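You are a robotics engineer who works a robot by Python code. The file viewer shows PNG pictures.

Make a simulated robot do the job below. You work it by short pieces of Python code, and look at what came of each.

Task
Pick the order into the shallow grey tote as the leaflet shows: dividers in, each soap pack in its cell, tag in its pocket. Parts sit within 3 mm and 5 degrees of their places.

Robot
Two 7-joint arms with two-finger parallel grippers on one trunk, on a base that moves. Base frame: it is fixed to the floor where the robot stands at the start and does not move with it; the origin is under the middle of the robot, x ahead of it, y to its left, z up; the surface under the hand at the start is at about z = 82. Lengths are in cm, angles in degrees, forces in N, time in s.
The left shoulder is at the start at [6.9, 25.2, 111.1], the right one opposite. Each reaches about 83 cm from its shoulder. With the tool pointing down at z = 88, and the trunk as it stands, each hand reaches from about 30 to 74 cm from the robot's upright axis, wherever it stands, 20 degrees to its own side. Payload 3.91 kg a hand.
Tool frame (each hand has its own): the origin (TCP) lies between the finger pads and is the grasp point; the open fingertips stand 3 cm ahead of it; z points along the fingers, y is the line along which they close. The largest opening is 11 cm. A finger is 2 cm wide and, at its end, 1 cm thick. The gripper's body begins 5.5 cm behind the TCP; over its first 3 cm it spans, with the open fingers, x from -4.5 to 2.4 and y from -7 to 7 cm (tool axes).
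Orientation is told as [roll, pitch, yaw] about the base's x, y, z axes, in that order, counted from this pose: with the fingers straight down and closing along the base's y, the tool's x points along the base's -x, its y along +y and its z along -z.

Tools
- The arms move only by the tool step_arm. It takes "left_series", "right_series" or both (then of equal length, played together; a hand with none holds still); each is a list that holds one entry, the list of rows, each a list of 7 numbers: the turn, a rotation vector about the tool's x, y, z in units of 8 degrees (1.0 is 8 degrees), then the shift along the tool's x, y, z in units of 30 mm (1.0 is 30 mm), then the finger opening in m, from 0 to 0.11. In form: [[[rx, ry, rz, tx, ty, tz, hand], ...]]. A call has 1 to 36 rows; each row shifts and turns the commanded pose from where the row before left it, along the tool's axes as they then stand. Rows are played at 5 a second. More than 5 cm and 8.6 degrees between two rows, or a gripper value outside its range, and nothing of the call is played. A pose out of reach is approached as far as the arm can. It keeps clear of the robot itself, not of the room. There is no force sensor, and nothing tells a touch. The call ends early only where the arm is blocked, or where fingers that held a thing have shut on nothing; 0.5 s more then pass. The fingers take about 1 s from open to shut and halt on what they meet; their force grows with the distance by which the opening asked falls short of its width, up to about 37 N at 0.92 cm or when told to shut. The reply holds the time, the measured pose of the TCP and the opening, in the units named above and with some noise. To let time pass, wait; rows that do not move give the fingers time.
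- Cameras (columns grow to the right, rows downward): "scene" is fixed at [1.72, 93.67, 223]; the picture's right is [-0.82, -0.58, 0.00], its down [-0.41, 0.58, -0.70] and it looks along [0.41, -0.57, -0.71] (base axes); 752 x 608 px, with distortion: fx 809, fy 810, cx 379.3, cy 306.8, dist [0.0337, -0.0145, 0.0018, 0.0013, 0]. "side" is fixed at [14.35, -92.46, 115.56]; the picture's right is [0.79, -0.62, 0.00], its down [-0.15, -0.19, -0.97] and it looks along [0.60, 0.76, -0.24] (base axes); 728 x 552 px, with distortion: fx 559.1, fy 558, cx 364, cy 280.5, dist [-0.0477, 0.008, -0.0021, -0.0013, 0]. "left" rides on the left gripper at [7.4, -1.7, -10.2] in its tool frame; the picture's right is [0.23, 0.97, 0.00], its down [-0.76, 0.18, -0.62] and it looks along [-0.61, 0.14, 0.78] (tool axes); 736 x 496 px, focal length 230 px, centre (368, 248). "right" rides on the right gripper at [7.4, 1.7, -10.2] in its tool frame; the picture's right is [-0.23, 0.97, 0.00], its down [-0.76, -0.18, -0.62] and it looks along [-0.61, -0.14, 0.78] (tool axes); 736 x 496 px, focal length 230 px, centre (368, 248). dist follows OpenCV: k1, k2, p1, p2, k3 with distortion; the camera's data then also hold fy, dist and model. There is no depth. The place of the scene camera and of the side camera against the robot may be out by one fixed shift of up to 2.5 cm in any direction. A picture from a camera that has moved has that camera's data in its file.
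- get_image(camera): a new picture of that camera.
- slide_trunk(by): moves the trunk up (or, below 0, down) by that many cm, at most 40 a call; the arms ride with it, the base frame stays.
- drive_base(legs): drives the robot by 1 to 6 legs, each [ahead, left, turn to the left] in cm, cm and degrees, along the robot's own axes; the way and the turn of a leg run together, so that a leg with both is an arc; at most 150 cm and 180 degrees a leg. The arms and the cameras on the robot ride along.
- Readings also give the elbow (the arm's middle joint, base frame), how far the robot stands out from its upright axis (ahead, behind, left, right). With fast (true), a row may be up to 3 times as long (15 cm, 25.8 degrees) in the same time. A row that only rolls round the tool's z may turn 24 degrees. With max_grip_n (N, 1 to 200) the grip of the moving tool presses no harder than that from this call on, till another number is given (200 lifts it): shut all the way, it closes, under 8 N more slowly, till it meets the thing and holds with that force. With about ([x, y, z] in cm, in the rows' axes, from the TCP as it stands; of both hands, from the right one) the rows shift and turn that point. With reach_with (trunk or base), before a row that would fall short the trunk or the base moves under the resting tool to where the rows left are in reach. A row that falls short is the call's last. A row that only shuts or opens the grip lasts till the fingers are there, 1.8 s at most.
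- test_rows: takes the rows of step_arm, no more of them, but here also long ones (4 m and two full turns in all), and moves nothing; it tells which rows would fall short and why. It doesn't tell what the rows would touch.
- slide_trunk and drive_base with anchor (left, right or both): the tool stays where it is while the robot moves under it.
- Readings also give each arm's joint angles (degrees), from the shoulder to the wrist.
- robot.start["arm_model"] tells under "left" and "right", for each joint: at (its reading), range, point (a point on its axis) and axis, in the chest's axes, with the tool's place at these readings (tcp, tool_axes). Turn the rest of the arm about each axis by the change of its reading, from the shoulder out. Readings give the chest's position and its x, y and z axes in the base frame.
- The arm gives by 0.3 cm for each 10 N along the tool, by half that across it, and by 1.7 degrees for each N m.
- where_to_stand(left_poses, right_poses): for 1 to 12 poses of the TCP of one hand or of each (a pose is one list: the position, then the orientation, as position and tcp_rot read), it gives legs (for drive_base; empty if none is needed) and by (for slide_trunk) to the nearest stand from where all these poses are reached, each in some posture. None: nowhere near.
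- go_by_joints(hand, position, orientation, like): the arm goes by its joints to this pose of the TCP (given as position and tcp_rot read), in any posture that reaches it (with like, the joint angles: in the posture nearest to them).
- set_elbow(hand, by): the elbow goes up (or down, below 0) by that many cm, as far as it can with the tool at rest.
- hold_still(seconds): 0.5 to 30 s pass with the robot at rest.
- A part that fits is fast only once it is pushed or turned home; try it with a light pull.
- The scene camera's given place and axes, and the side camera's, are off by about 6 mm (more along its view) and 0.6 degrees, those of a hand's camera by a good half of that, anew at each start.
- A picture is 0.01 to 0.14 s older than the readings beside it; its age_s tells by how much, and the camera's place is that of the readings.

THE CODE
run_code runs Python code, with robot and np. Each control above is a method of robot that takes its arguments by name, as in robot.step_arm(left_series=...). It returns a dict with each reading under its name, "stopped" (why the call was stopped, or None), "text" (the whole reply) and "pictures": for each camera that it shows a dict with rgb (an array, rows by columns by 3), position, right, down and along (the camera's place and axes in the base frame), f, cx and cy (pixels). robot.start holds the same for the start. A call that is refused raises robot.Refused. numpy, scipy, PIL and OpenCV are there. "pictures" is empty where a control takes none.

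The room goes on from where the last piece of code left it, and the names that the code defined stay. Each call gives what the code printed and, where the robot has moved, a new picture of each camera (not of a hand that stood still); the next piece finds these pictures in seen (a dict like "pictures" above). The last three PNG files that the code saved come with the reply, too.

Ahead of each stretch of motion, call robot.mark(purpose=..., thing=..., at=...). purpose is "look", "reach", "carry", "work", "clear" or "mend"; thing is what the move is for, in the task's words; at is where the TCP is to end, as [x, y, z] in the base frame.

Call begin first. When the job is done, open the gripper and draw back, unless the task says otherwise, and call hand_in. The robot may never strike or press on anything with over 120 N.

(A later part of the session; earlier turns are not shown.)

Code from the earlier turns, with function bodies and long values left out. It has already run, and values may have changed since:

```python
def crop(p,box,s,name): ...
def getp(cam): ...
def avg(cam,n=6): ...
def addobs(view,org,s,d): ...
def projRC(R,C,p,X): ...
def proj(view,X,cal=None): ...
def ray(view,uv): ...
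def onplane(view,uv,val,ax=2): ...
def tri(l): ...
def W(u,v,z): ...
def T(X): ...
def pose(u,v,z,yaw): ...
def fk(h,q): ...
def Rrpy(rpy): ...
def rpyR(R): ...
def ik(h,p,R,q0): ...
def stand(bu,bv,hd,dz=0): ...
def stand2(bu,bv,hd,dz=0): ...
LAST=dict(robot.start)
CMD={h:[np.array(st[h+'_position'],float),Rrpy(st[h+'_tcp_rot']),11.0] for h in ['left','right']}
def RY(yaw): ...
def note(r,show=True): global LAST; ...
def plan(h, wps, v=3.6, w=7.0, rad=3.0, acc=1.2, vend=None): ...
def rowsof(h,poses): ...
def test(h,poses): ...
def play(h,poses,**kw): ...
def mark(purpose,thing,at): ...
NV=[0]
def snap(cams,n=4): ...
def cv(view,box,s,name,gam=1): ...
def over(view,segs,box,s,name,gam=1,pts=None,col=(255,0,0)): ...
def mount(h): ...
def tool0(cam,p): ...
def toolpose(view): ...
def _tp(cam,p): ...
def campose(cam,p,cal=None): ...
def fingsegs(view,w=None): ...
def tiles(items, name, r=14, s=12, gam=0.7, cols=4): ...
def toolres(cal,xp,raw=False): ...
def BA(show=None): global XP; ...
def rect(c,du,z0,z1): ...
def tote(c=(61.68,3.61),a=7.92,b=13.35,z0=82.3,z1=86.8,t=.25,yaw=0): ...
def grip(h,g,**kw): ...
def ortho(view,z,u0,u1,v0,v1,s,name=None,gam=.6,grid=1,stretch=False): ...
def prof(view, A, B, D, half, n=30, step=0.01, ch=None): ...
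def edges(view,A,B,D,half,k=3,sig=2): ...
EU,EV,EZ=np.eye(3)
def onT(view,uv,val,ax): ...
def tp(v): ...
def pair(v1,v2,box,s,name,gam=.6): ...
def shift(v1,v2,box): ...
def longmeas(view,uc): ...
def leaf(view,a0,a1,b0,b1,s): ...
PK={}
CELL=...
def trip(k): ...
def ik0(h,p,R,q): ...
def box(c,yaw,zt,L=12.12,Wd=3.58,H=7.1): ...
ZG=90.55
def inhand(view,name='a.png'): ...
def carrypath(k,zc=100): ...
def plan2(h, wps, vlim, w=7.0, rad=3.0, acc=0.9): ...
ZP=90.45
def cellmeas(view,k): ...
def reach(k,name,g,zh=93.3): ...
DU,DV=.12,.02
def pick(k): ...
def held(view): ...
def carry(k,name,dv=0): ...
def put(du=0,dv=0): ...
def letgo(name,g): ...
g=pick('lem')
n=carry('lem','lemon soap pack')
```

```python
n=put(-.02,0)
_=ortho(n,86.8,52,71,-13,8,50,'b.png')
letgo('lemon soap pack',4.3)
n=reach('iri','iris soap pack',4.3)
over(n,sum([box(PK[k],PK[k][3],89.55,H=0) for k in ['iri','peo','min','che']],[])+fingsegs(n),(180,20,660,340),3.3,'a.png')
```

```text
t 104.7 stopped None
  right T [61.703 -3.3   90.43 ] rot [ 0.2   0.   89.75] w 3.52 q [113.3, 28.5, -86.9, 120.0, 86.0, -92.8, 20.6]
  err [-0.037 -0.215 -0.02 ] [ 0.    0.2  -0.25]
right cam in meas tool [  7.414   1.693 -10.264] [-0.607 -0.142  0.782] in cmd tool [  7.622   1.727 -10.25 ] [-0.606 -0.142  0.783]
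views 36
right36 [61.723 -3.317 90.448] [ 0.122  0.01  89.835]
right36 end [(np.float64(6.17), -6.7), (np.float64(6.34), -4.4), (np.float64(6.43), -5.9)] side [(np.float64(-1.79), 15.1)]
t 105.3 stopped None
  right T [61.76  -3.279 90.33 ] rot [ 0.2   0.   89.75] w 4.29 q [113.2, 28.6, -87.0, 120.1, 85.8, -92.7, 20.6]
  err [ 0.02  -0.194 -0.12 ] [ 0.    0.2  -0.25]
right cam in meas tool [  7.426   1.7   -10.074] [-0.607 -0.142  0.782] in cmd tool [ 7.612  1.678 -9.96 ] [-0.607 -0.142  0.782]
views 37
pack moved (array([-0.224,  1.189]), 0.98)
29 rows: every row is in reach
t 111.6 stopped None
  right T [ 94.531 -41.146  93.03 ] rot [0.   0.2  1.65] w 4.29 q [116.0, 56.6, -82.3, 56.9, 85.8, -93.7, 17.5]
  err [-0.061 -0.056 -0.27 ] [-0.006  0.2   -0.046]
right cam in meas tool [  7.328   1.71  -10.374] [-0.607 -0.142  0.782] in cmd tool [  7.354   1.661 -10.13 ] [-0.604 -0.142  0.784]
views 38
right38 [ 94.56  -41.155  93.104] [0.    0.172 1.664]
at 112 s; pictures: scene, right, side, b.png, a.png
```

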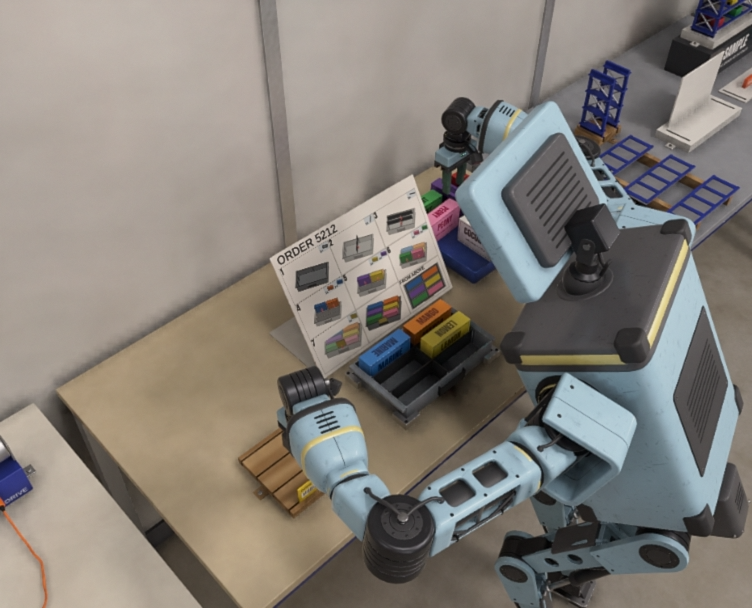

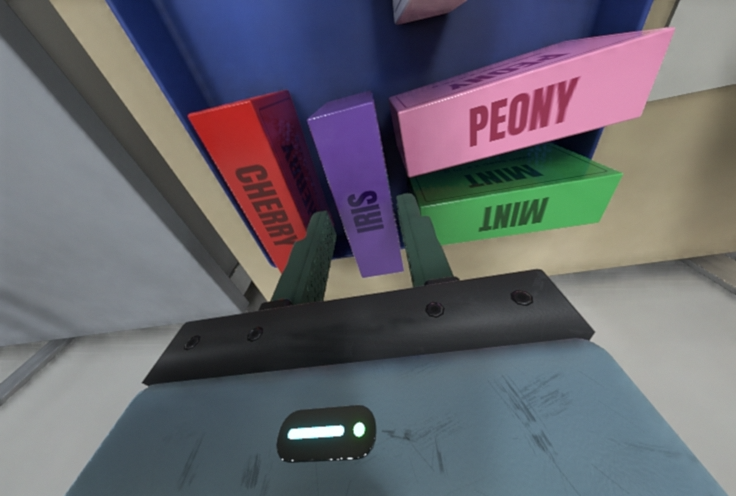

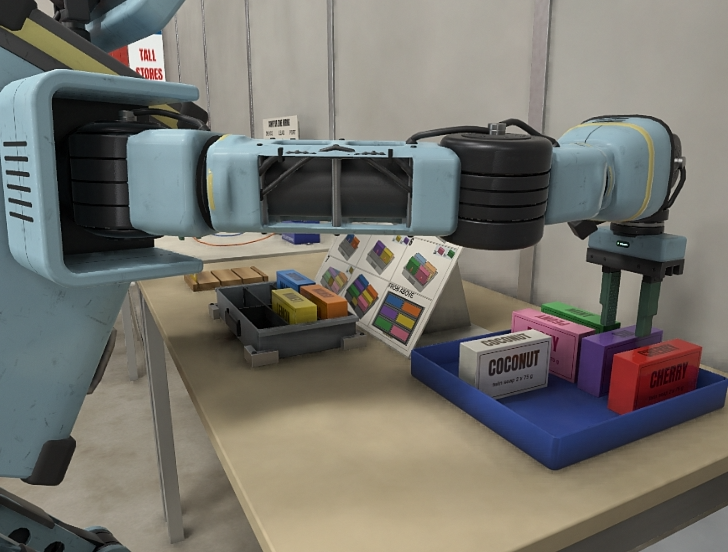

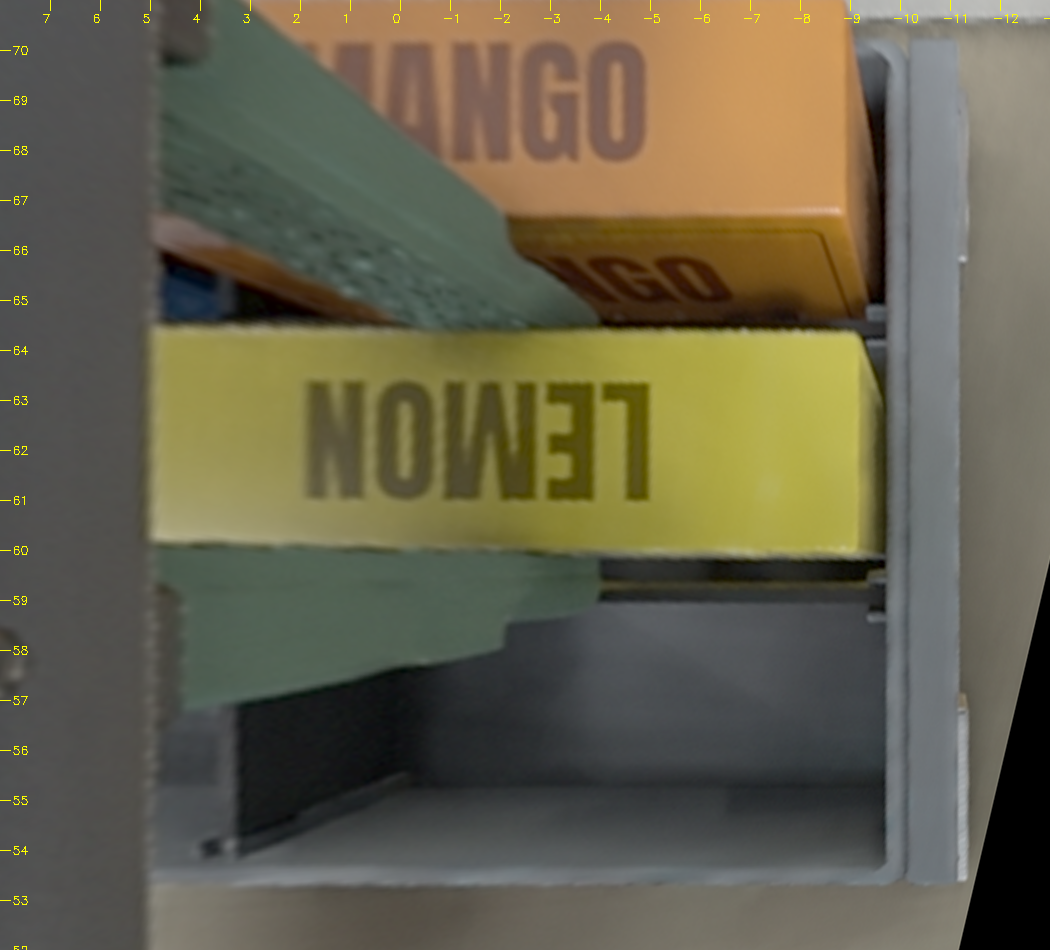

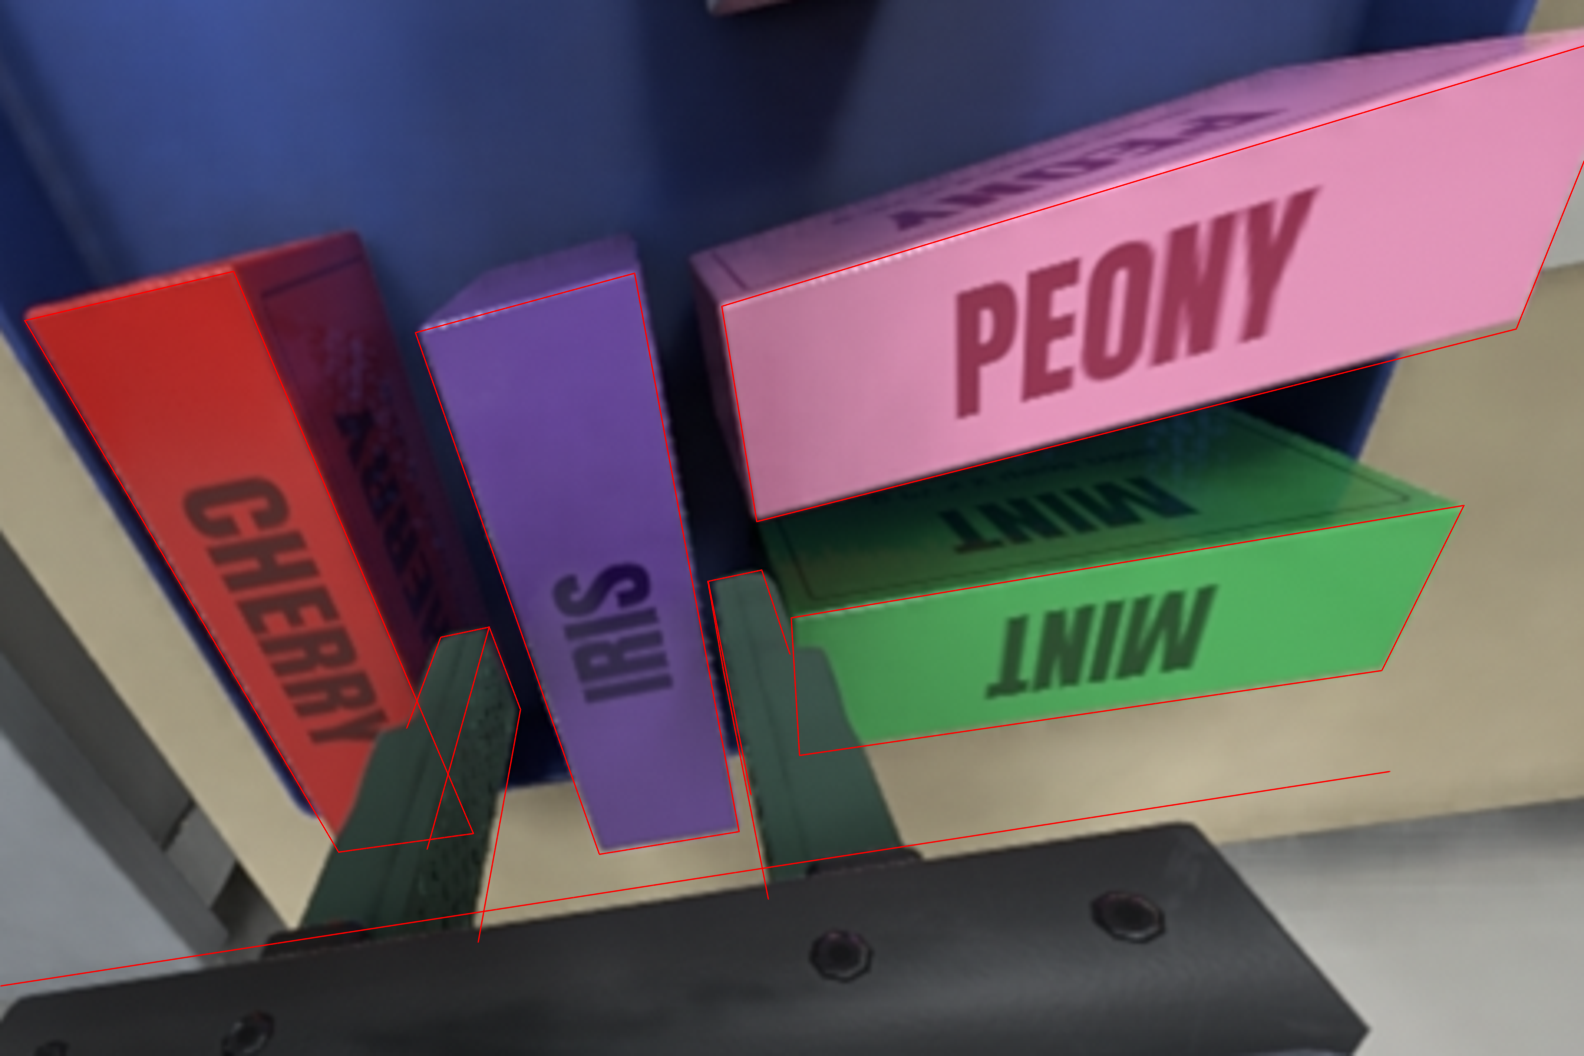

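```python
for vw in ['right36','right37','right35','right26','right27']:
    print(vw,'wall',[edges(vw,(u-.8,-9.9,87.1),(u+.8,-9.9,87.1),EV,.4,3) for u in (56.5,67)])
    print('   mango end',edges(vw,(66,-9.2,89.52),(68,-9.2,89.52),EV,.3,2),'lemon end',edges(vw,(60.7,-9.4,89.52),(62.7,-9.4,89.52),EV,.25,2))
_=ortho('right37',89.52,57,71,-12,1,90,'a.png')
```

```text
right36 wall [[(-10.2, -4.2), (-10.08, 3.6), (-9.76, -8.7)], [(-10.24, -4.6), (-10.13, 3.8), (-9.76, -8.5)]]
   mango end [(-9.46, 3.2), (-9.28, 6.1)] lemon end [(-9.62, 3.5), (-9.5, 6.7)]
right37 wall [[(-10.19, -4.2), (-10.06, 3.7), (-9.74, -8.6)], [(-10.22, -4.8), (-10.11, 3.9), (-9.74, -9.2)]]
   mango end [(-9.46, 3.6), (-9.27, 6.6)] lemon end [(-9.61, 4.4), (-9.49, 7.4)]
right35 wall [[(-10.16, -3.5), (-10.02, 3.3), (-9.71, -6.5)], [(-10.21, -3.9), (-9.74, -7.4), (-9.53, 3.1)]]
   mango end [(-9.45, 4.8), (-9.24, 7.7)] lemon end [(-9.58, -0.1), (-9.24, 15.4)]
right26 wall [[(-10.06, -4.7), (-9.91, 4.2), (-9.61, -12.0)], [(-10.08, -5.2), (-9.98, 3.9), (-9.6, -9.8)]]
   mango end [(-9.45, 5.2), (-9.16, 6.7)] lemon end [(-9.62, -0.2), (-9.48, -0.5)]
right27 wall [[(-10.09, -4.3), (-9.94, 4.4), (-9.64, -11.4)], [(-10.11, -5.3), (-10.0, 4.0), (-9.63, -9.7)]]
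   mango end [(-9.46, 5.3), (-9.17, 6.5)] lemon end [(-9.52, -0.5), (-9.21, 0.1)]
at 112 s; pictures: a.png
```

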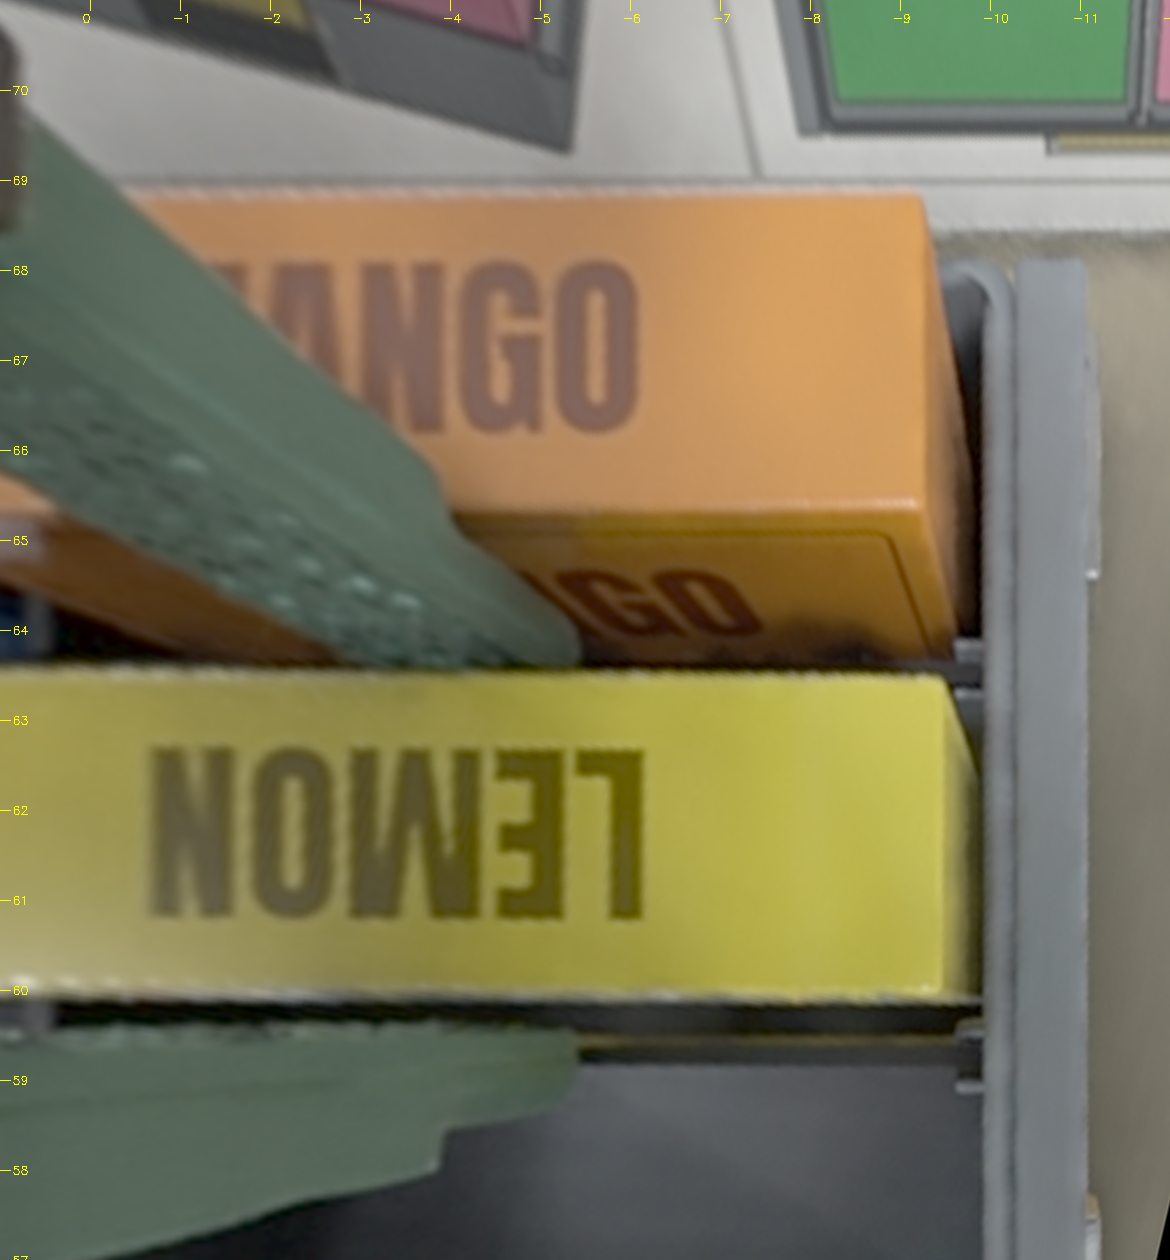

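```python
g=pick('iri');held(g)
n=carry('iri','iris soap pack')
_=ortho(n,86.8,52,71,-3,20,60,'a.png')
_=ortho(n,89.52,58,71,-3,20,60,'b.png')
```

```text
t 113.0 stopped None
  right T [ 94.533 -41.207  90.47 ] rot [0.   0.2  1.65] w 4.29 q [112.9, 56.5, -82.0, 56.7, 85.7, -90.8, 17.4]
  err [-0.059 -0.117 -0.08 ] [-0.006  0.2   -0.046]
t 114.1 stopped None
  right T [ 94.531 -41.197  90.47 ] rot [0.   0.2  1.65] w 3.52 q [112.9, 56.5, -82.0, 56.7, 85.6, -90.8, 17.4]
  err [-0.061 -0.107 -0.08 ] [-0.006  0.2   -0.046]
right cam in meas tool [  7.308   1.713 -10.225] [-0.608 -0.143  0.781] in cmd tool [  7.335   1.614 -10.17 ] [-0.605 -0.143  0.783]
views 39
right39 end [(np.float64(5.96), 10.2), (np.float64(6.04), -12.7), (np.float64(6.43), -1.3)] side [(np.float64(-1.81), 10.6)]
35 rows: every row is in reach
t 121.5 stopped None
  right T [61.8   10.428 98.4  ] rot [-0.2  -0.2  89.85] w 3.52 q [122.5, 5.2, -83.2, 92.9, 93.8, -96.7, 17.3]
  err [0.04  0.023 0.   ] [ 0.2  -0.2  -0.15]
right cam in meas tool [  7.38    1.655 -10.022] [-0.606 -0.141  0.783] in cmd tool [ 7.388  1.669 -9.99 ] [-0.608 -0.145  0.78 ]
views 40
right40 [61.833 10.426 98.293] [-0.137 -0.175 89.844]
right40 end [(np.float64(5.71), 0.1), (np.float64(6.07), -2.8), (np.float64(6.47), -2.0)] side [(np.float64(-1.81), 4.1)]
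at 122 s; pictures: scene, right, side, a.png, b.png
```

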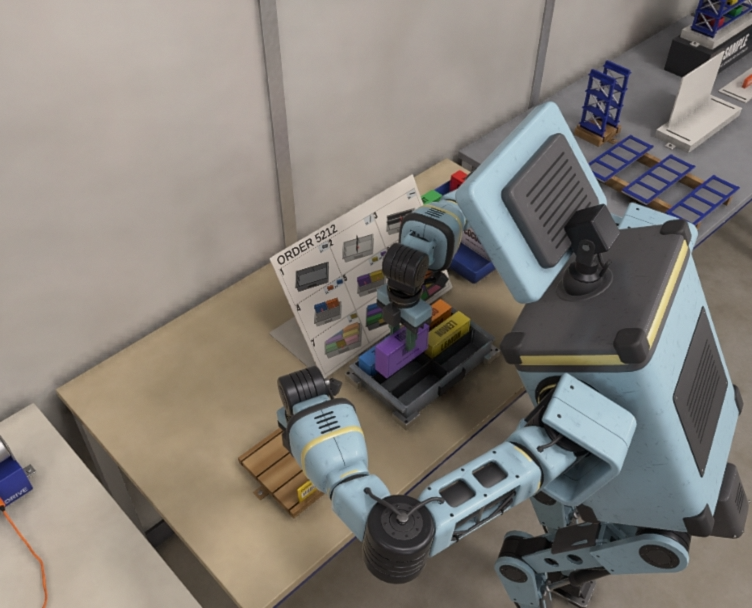

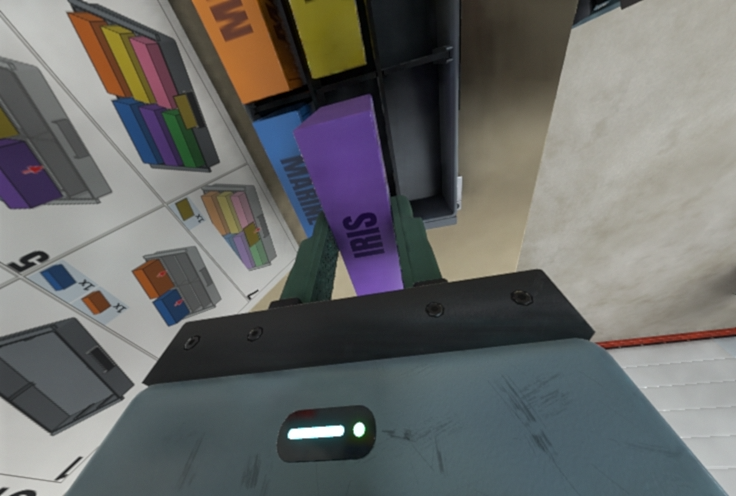

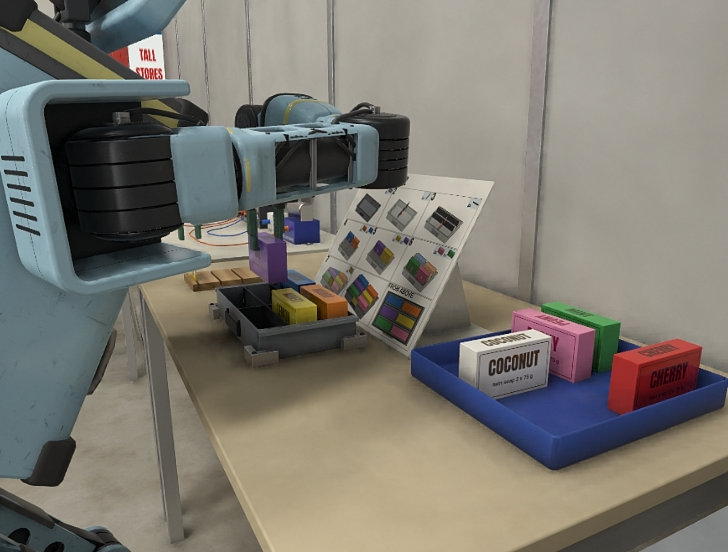

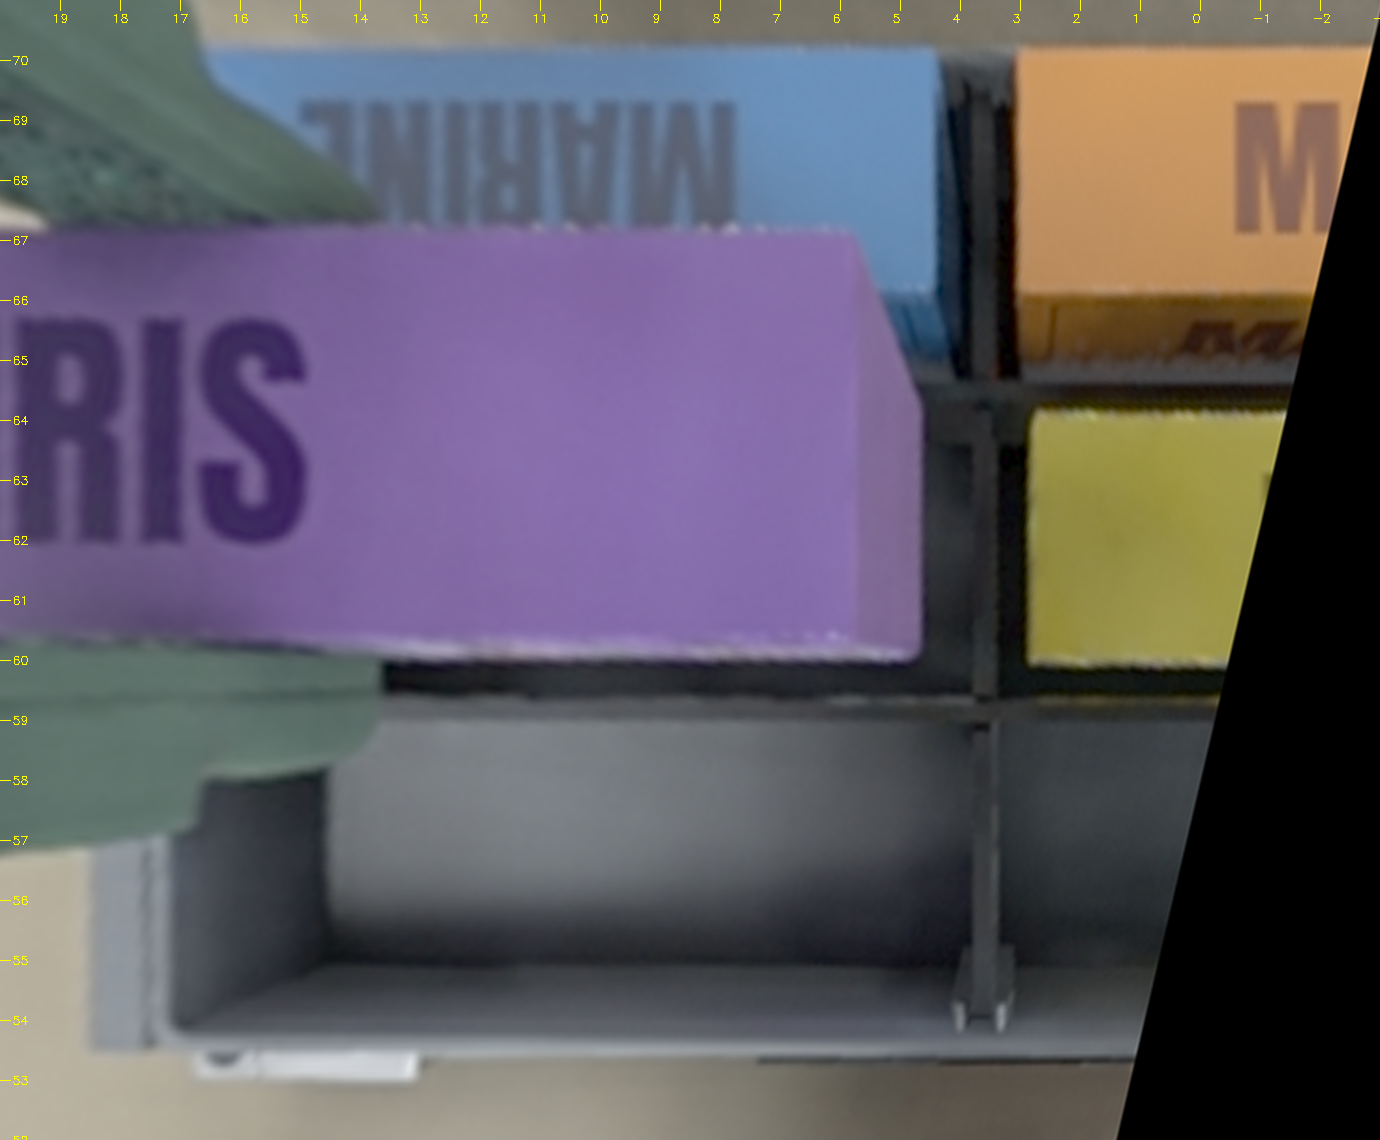

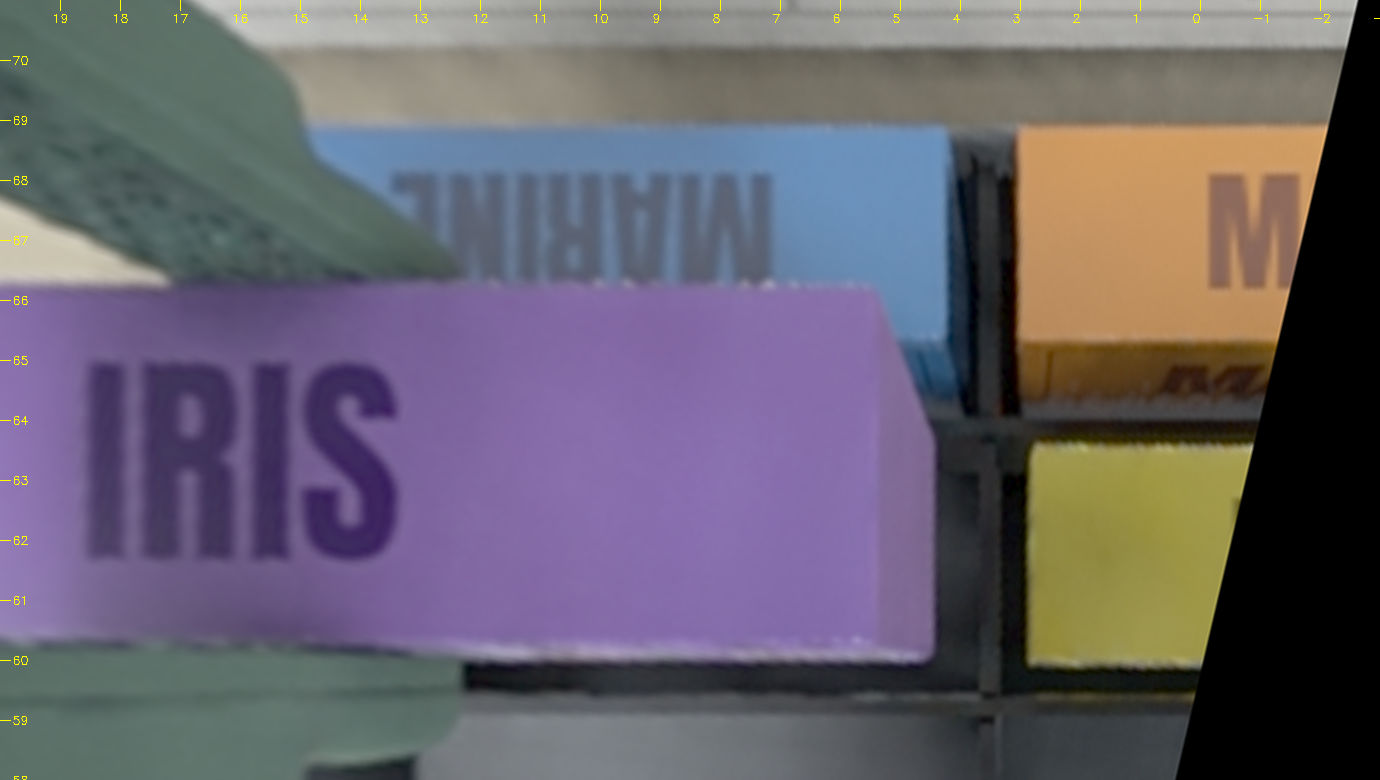

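```python
def lower(du=0,dv=0,z=91.0):
    t=T(CMD['right'][0])
    r=play('right',plan2('right',[(W(t[0]+du,t[1]+dv,97),None,None),(W(t[0]+du,t[1]+dv,z),None,None)],[1.3,1.3],rad=.5))
    snap(['right']);n='right%d'%NV[0];tp(n);held(n);return n
n=lower(-.03,-.05)
_=ortho(n,86.8,52,71,0,8,70,'a.png')
_=ortho(n,89.52,58,71,0,8,70,'b.png')
```

```text
t 123.6 stopped None
  right T [61.545 10.479 90.99 ] rot [-0.1  -0.1  89.95] w 3.52 q [116.1, 5.8, -88.9, 94.2, 87.2, -90.9, 17.6]
  err [-0.185  0.124 -0.01 ] [ 0.1  -0.1  -0.05]
right cam in meas tool [  7.536   1.473 -10.186] [-0.607 -0.142  0.782] in cmd tool [  7.428   1.683 -10.16 ] [-0.608 -0.144  0.781]
views 41
right41 [61.672 10.403 90.969] [-0.088 -0.119 89.954]
right41 end [(np.float64(6.06), -6.3), (np.float64(6.2), -1.6), (np.float64(6.36), -1.6)] side [(np.float64(-1.82), 10.8)]
at 124 s; pictures: scene, right, side, a.png, b.png
```

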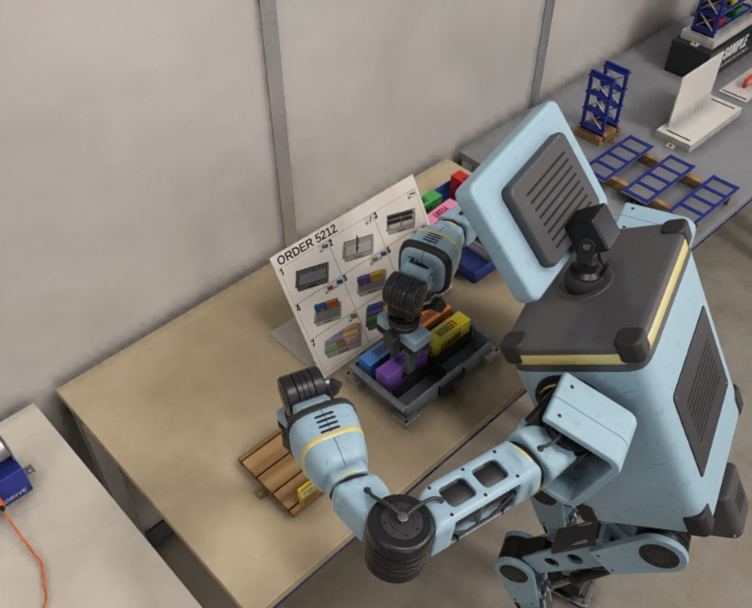

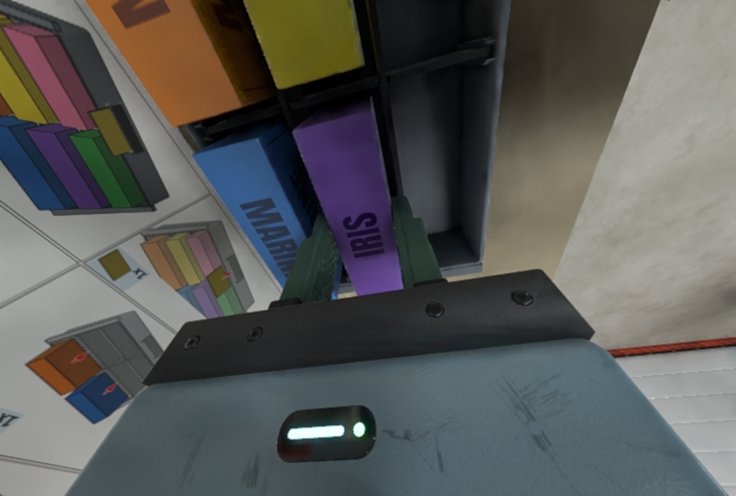

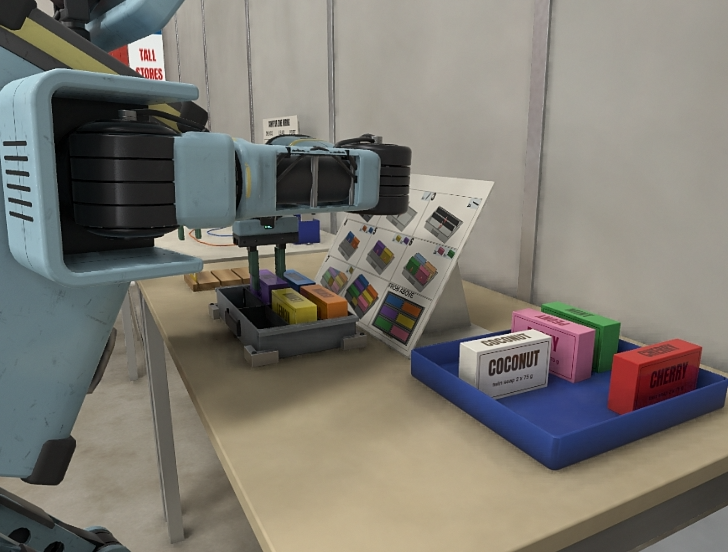

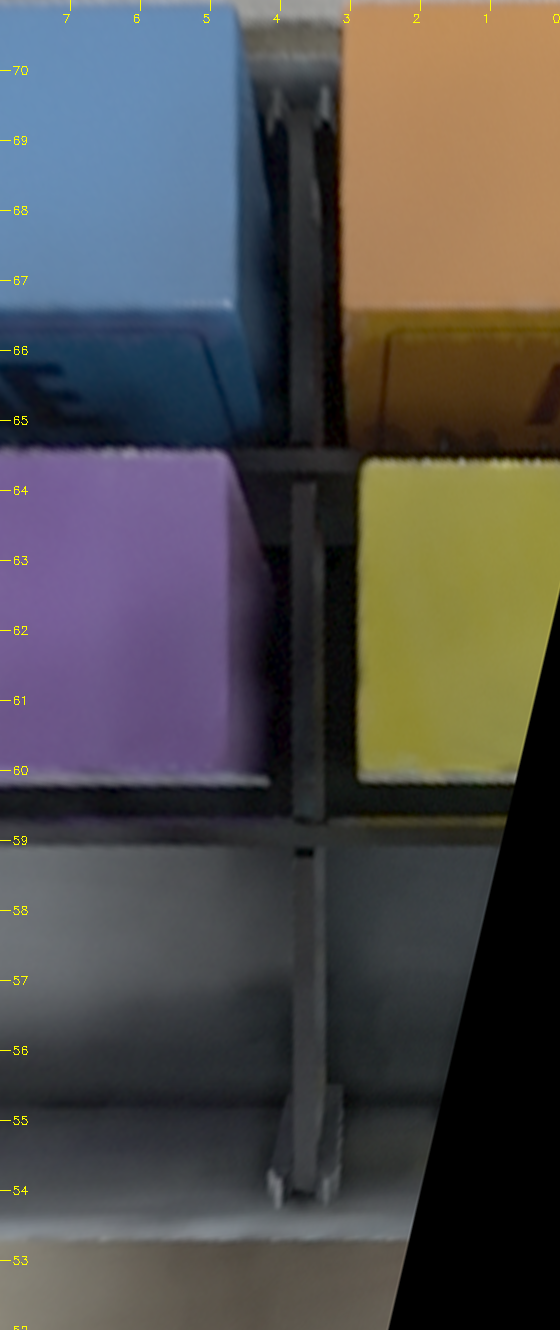

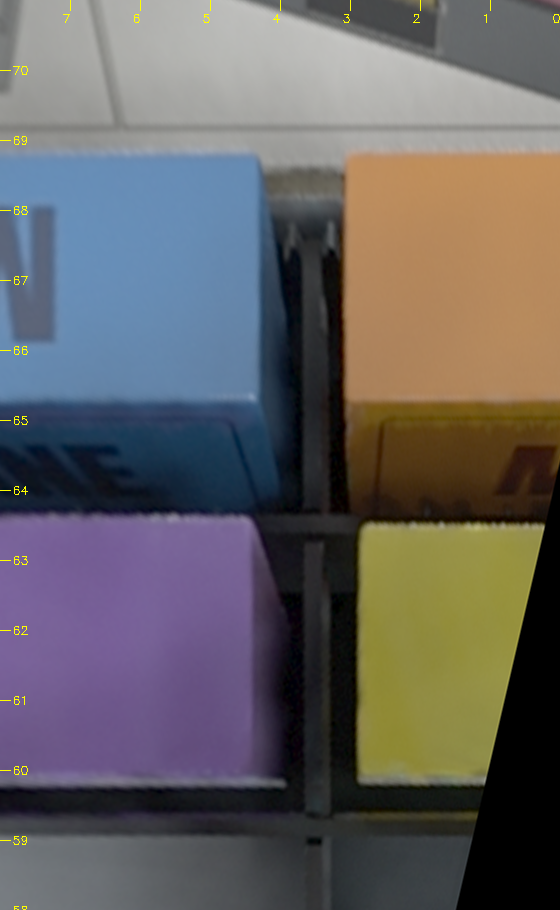

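```python
def touch(du=0,dv=0):
    t=T(CMD['right'][0]); play('right',[(W(t[0]+du,t[1]+dv,(t[2]+ZP)/2+.1),CMD['right'][1],0),(W(t[0]+du,t[1]+dv,ZP),CMD['right'][1],0)]); snap(['right'])
touch(.02,0); letgo('iris soap pack',4.3)
mark('mend','lemon soap pack',W(61.75,-3.25,ZG))
t=T(CMD['right'][0])
play('right',plan2('right',[(W(t[0],t[1],95),None,None),(W(61.75,-3.25,95),None,None),(W(61.75,-3.25,93.1),None,None)],[1.2,2.5,1],rad=1.5))
snap(['right']);n='right%d'%NV[0];tp(n)
_=ortho(n,89.52,57,71,-12,5,70,'a.png')
```

```text
t 124.2 stopped None
  right T [61.756 10.236 90.41 ] rot [-0.2  -0.1  89.85] w 3.52 q [115.6, 5.9, -89.3, 94.1, 86.7, -90.5, 17.5]
  err [ 0.006 -0.119 -0.04 ] [ 0.1  -0.2  -0.15]
right cam in meas tool [  7.291   1.481 -10.298] [-0.607 -0.14   0.782] in cmd tool [  7.424   1.53  -10.24 ] [-0.608 -0.144  0.781]
views 42
t 124.8 stopped None
  right T [61.766 10.237 90.4  ] rot [ 0.    0.   89.95] w 4.34 q [115.6, 5.8, -89.3, 94.1, 86.7, -90.6, 17.5]
  err [ 0.016 -0.118 -0.05 ] [ 0.    0.   -0.05]
right cam in meas tool [  7.297   1.532 -10.3  ] [-0.607 -0.144  0.781] in cmd tool [  7.413   1.522 -10.25 ] [-0.607 -0.144  0.781]
views 43
pack moved (array([ 0.302, -0.087]), 0.99)
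t 128.1 stopped None
  right T [61.811 -3.279 93.02 ] rot [ 0.   -0.1  89.95] w 4.34 q [117.1, 28.7, -86.4, 120.3, 89.9, -93.1, 20.8]
  err [ 0.061 -0.029 -0.08 ] [ 0.1  -0.   -0.05]
right cam in meas tool [  7.365   1.709 -10.263] [-0.607 -0.143  0.782] in cmd tool [  7.41    1.654 -10.17 ] [-0.608 -0.143  0.781]
views 44
right44 [61.823 -3.271 93.037] [-0.009 -0.108 89.935]
at 128 s; pictures: scene, right, side, a.png
```

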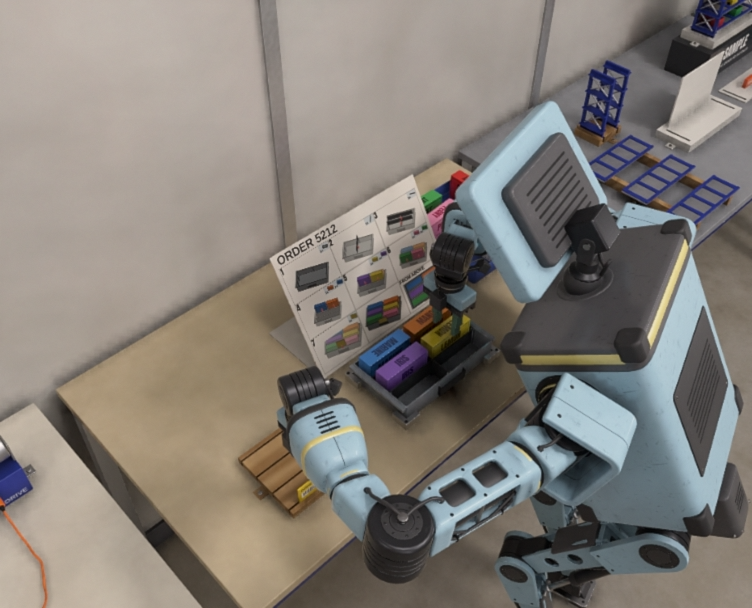

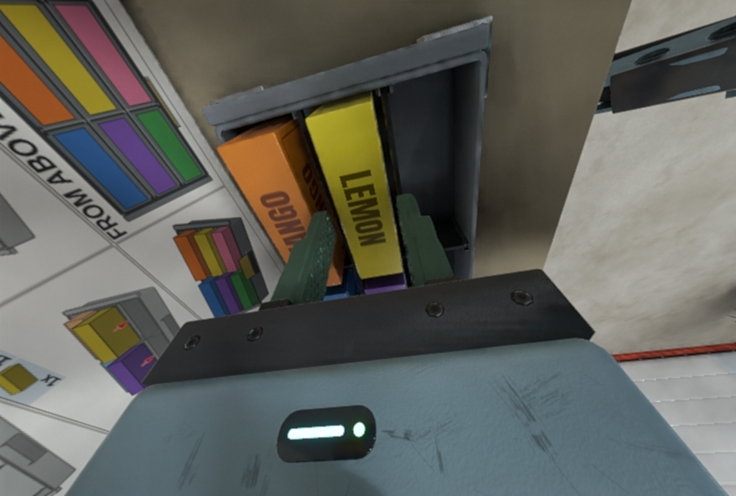

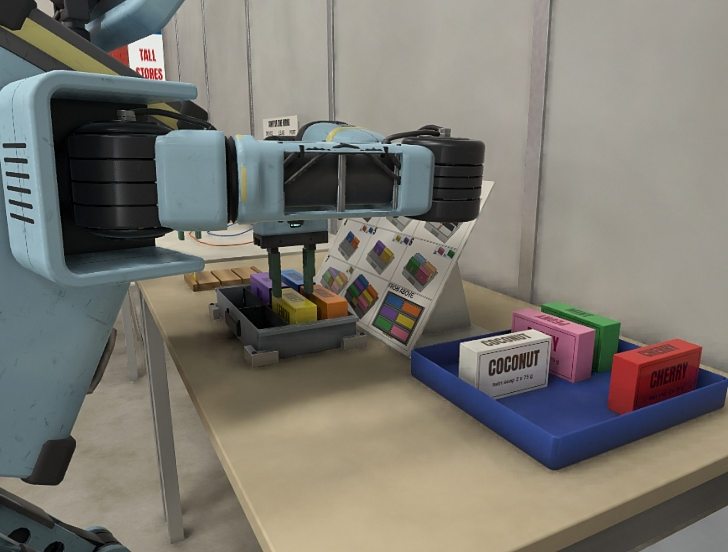

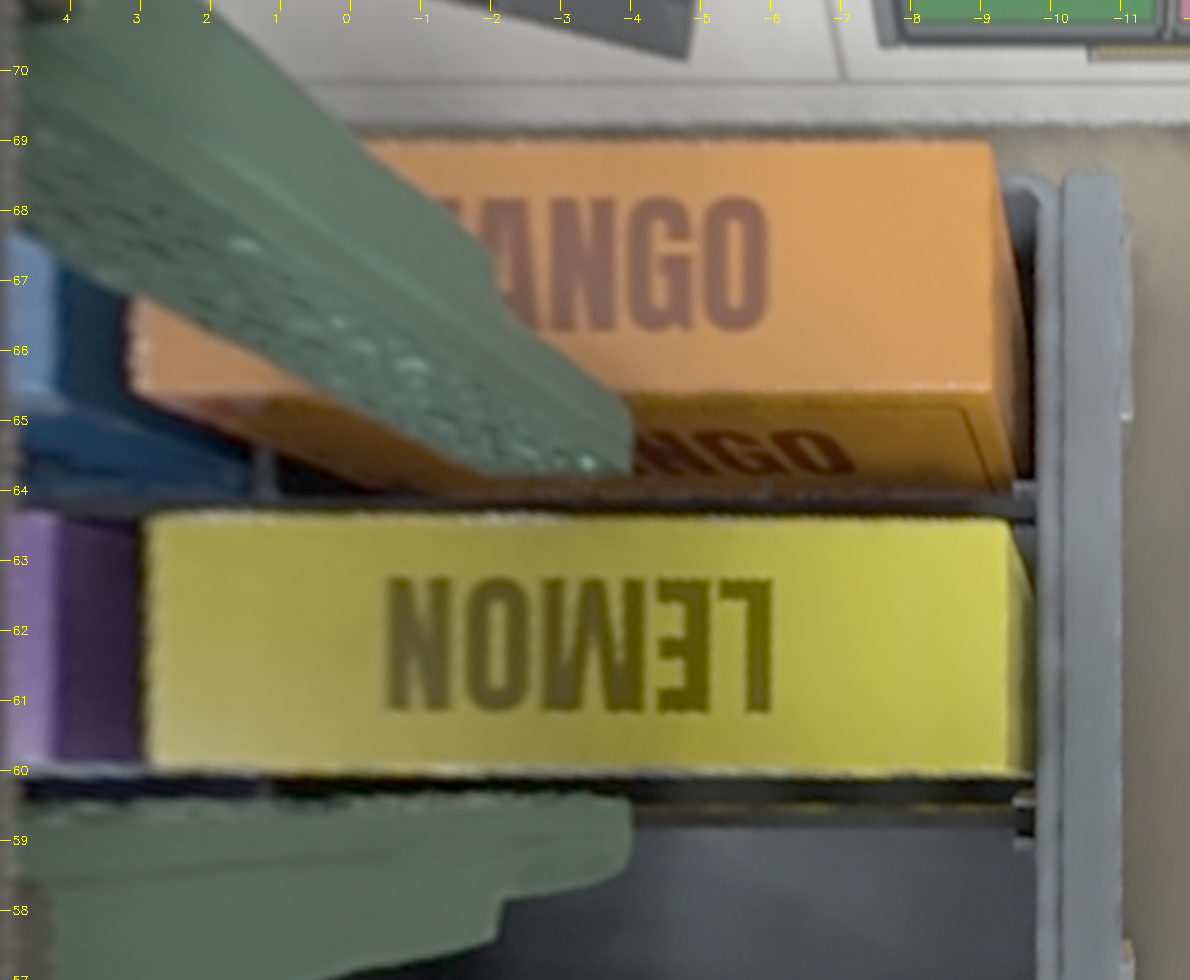

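```python
r=play('right',plan('right',[(W(61.75,-3.25,ZG),None,None)],v=.7,acc=.4)); assert abs(r['right_position'][2]-ZG)<.35
grip('right',0,max_grip_n=20)
R90=RY(90)
play('right',[(W(61.75,-3.25,90.8),R90,0),(W(61.75,-3.14,90.9),R90,0),(W(61.75,-3.02,90.85),R90,0),(W(61.75,-3.02,90.7),R90,0),(W(61.75,-3.02,90.5),R90,0)])
snap(['right']);n='right%d'%NV[0];tp(n)
print('wall',[edges(n,(u-.8,-9.9,87.1),(u+.8,-9.9,87.1),EV,.4,3) for u in (56.5,67)])
print('mango end',edges(n,(66,-9.2,89.52),(68,-9.2,89.52),EV,.3,2),'lemon end',edges(n,(60.7,-9.25,89.52),(62.7,-9.25,89.52),EV,.3,2))
_=ortho(n,89.52,57,71,-12,5,70,'a.png')
```

```text
t 129.6 stopped None
  right T [61.73  -3.336 90.5  ] rot [ 0.   -0.1  89.95] w 4.34 q [114.5, 28.7, -88.3, 120.1, 86.3, -91.5, 20.5]
  err [-0.02  -0.086 -0.05 ] [ 0.1  -0.   -0.05]
t 130.8 stopped None
  right T [61.72  -3.338 90.5  ] rot [ 0.   -0.1  89.95] w 3.53 q [114.5, 28.7, -88.3, 120.1, 86.3, -91.5, 20.5]
  err [-0.03  -0.088 -0.05 ] [ 0.1  -0.   -0.05]
t 132.0 stopped None
  right T [61.841 -3.018 90.6  ] rot [ 0.   -0.1  89.95] w 3.53 q [114.4, 28.3, -88.3, 119.7, 86.3, -91.6, 20.5]
  err [0.091 0.002 0.1  ] [ 0.1  -0.   -0.05]
right cam in meas tool [  7.347   1.875 -10.103] [-0.607 -0.144  0.781] in cmd tool [  7.361   1.791 -10.19 ] [-0.608 -0.145  0.78 ]
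views 45
right45 [61.774 -2.999 90.539] [-0.037 -0.133 89.906]
wall [[(-10.07, -4.7), (-9.94, 3.7), (-9.62, -8.1)], [(-10.1, -4.6), (-9.99, 4.0), (-9.61, -8.9)]]
mango end [(-9.42, 4.5), (-9.13, 5.8)] lemon end [(-9.42, 6.1), (-9.13, 6.1)]
at 132 s; pictures: scene, right, side, a.png
```

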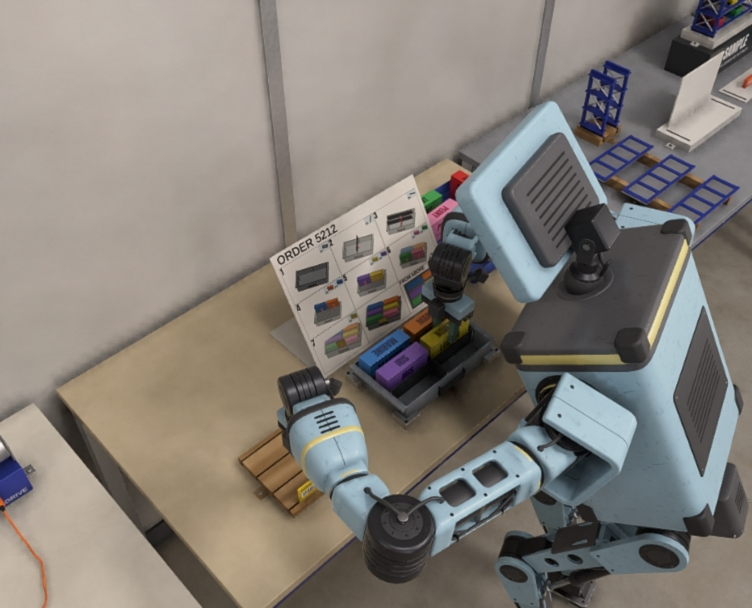

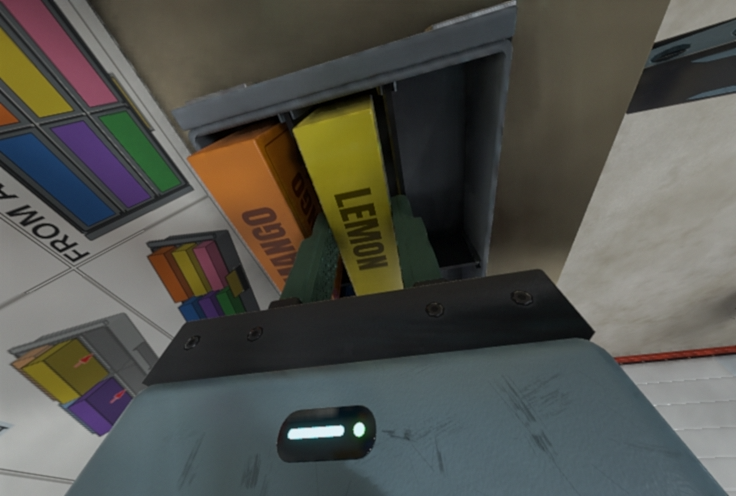

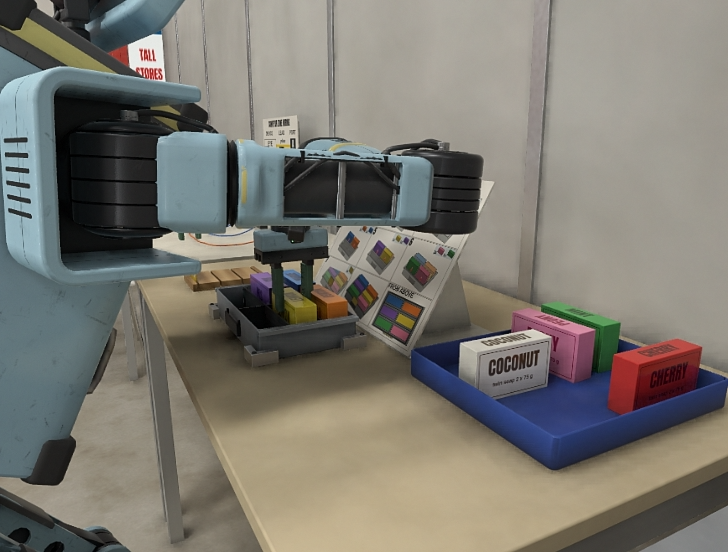

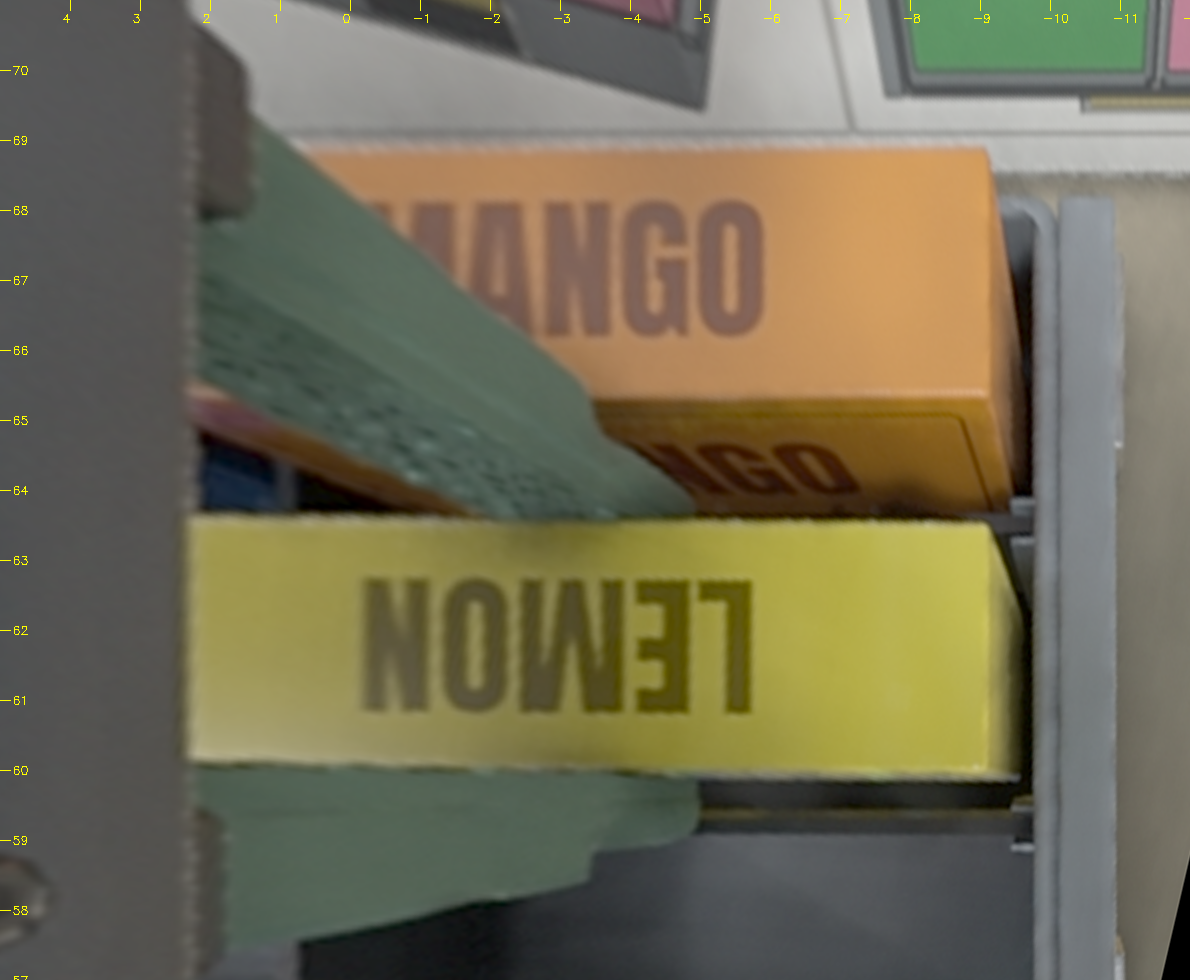

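```python
letgo('lemon soap pack',4.3)
n=reach('peo','peony soap pack',4.9)
over(n,sum([box(PK[k],PK[k][3],89.55,H=0) for k in ['peo','min']],[]),(180,20,560,340),4,'a.png')
```

```text
t 132.6 stopped None
  right T [61.831 -3.02  90.6  ] rot [-0.1  -0.1  89.95] w 4.33 q [114.4, 28.3, -88.3, 119.7, 86.2, -91.6, 20.6]
  err [ 0.081 -0.     0.1  ] [ 0.1  -0.1  -0.05]
right cam in meas tool [  7.339   1.869 -10.096] [-0.607 -0.144  0.781] in cmd tool [  7.355   1.812 -10.18 ] [-0.609 -0.146  0.78 ]
views 46
pack moved (array([-0.139, -0.084]), 0.98)
27 rows: every row is in reach
t 138.5 stopped None
  right T [ 90.697 -32.036  93.26 ] rot [ 0.   -0.2  93.55] w 4.92 q [115.9, 56.9, -83.1, 75.7, 87.4, -93.7, -55.7]
  err [ 0.121  0.025 -0.04 ] [ 0.2    0.013 -0.163]
right cam in meas tool [  7.36    1.667 -10.046] [-0.608 -0.142  0.781] in cmd tool [ 7.374  1.565 -9.98 ] [-0.61  -0.144  0.779]
views 47
right47 [ 90.727 -32.02   93.17 ] [-0.001 -0.239 93.56 ]
at 138 s; pictures: scene, right, side, a.png
```

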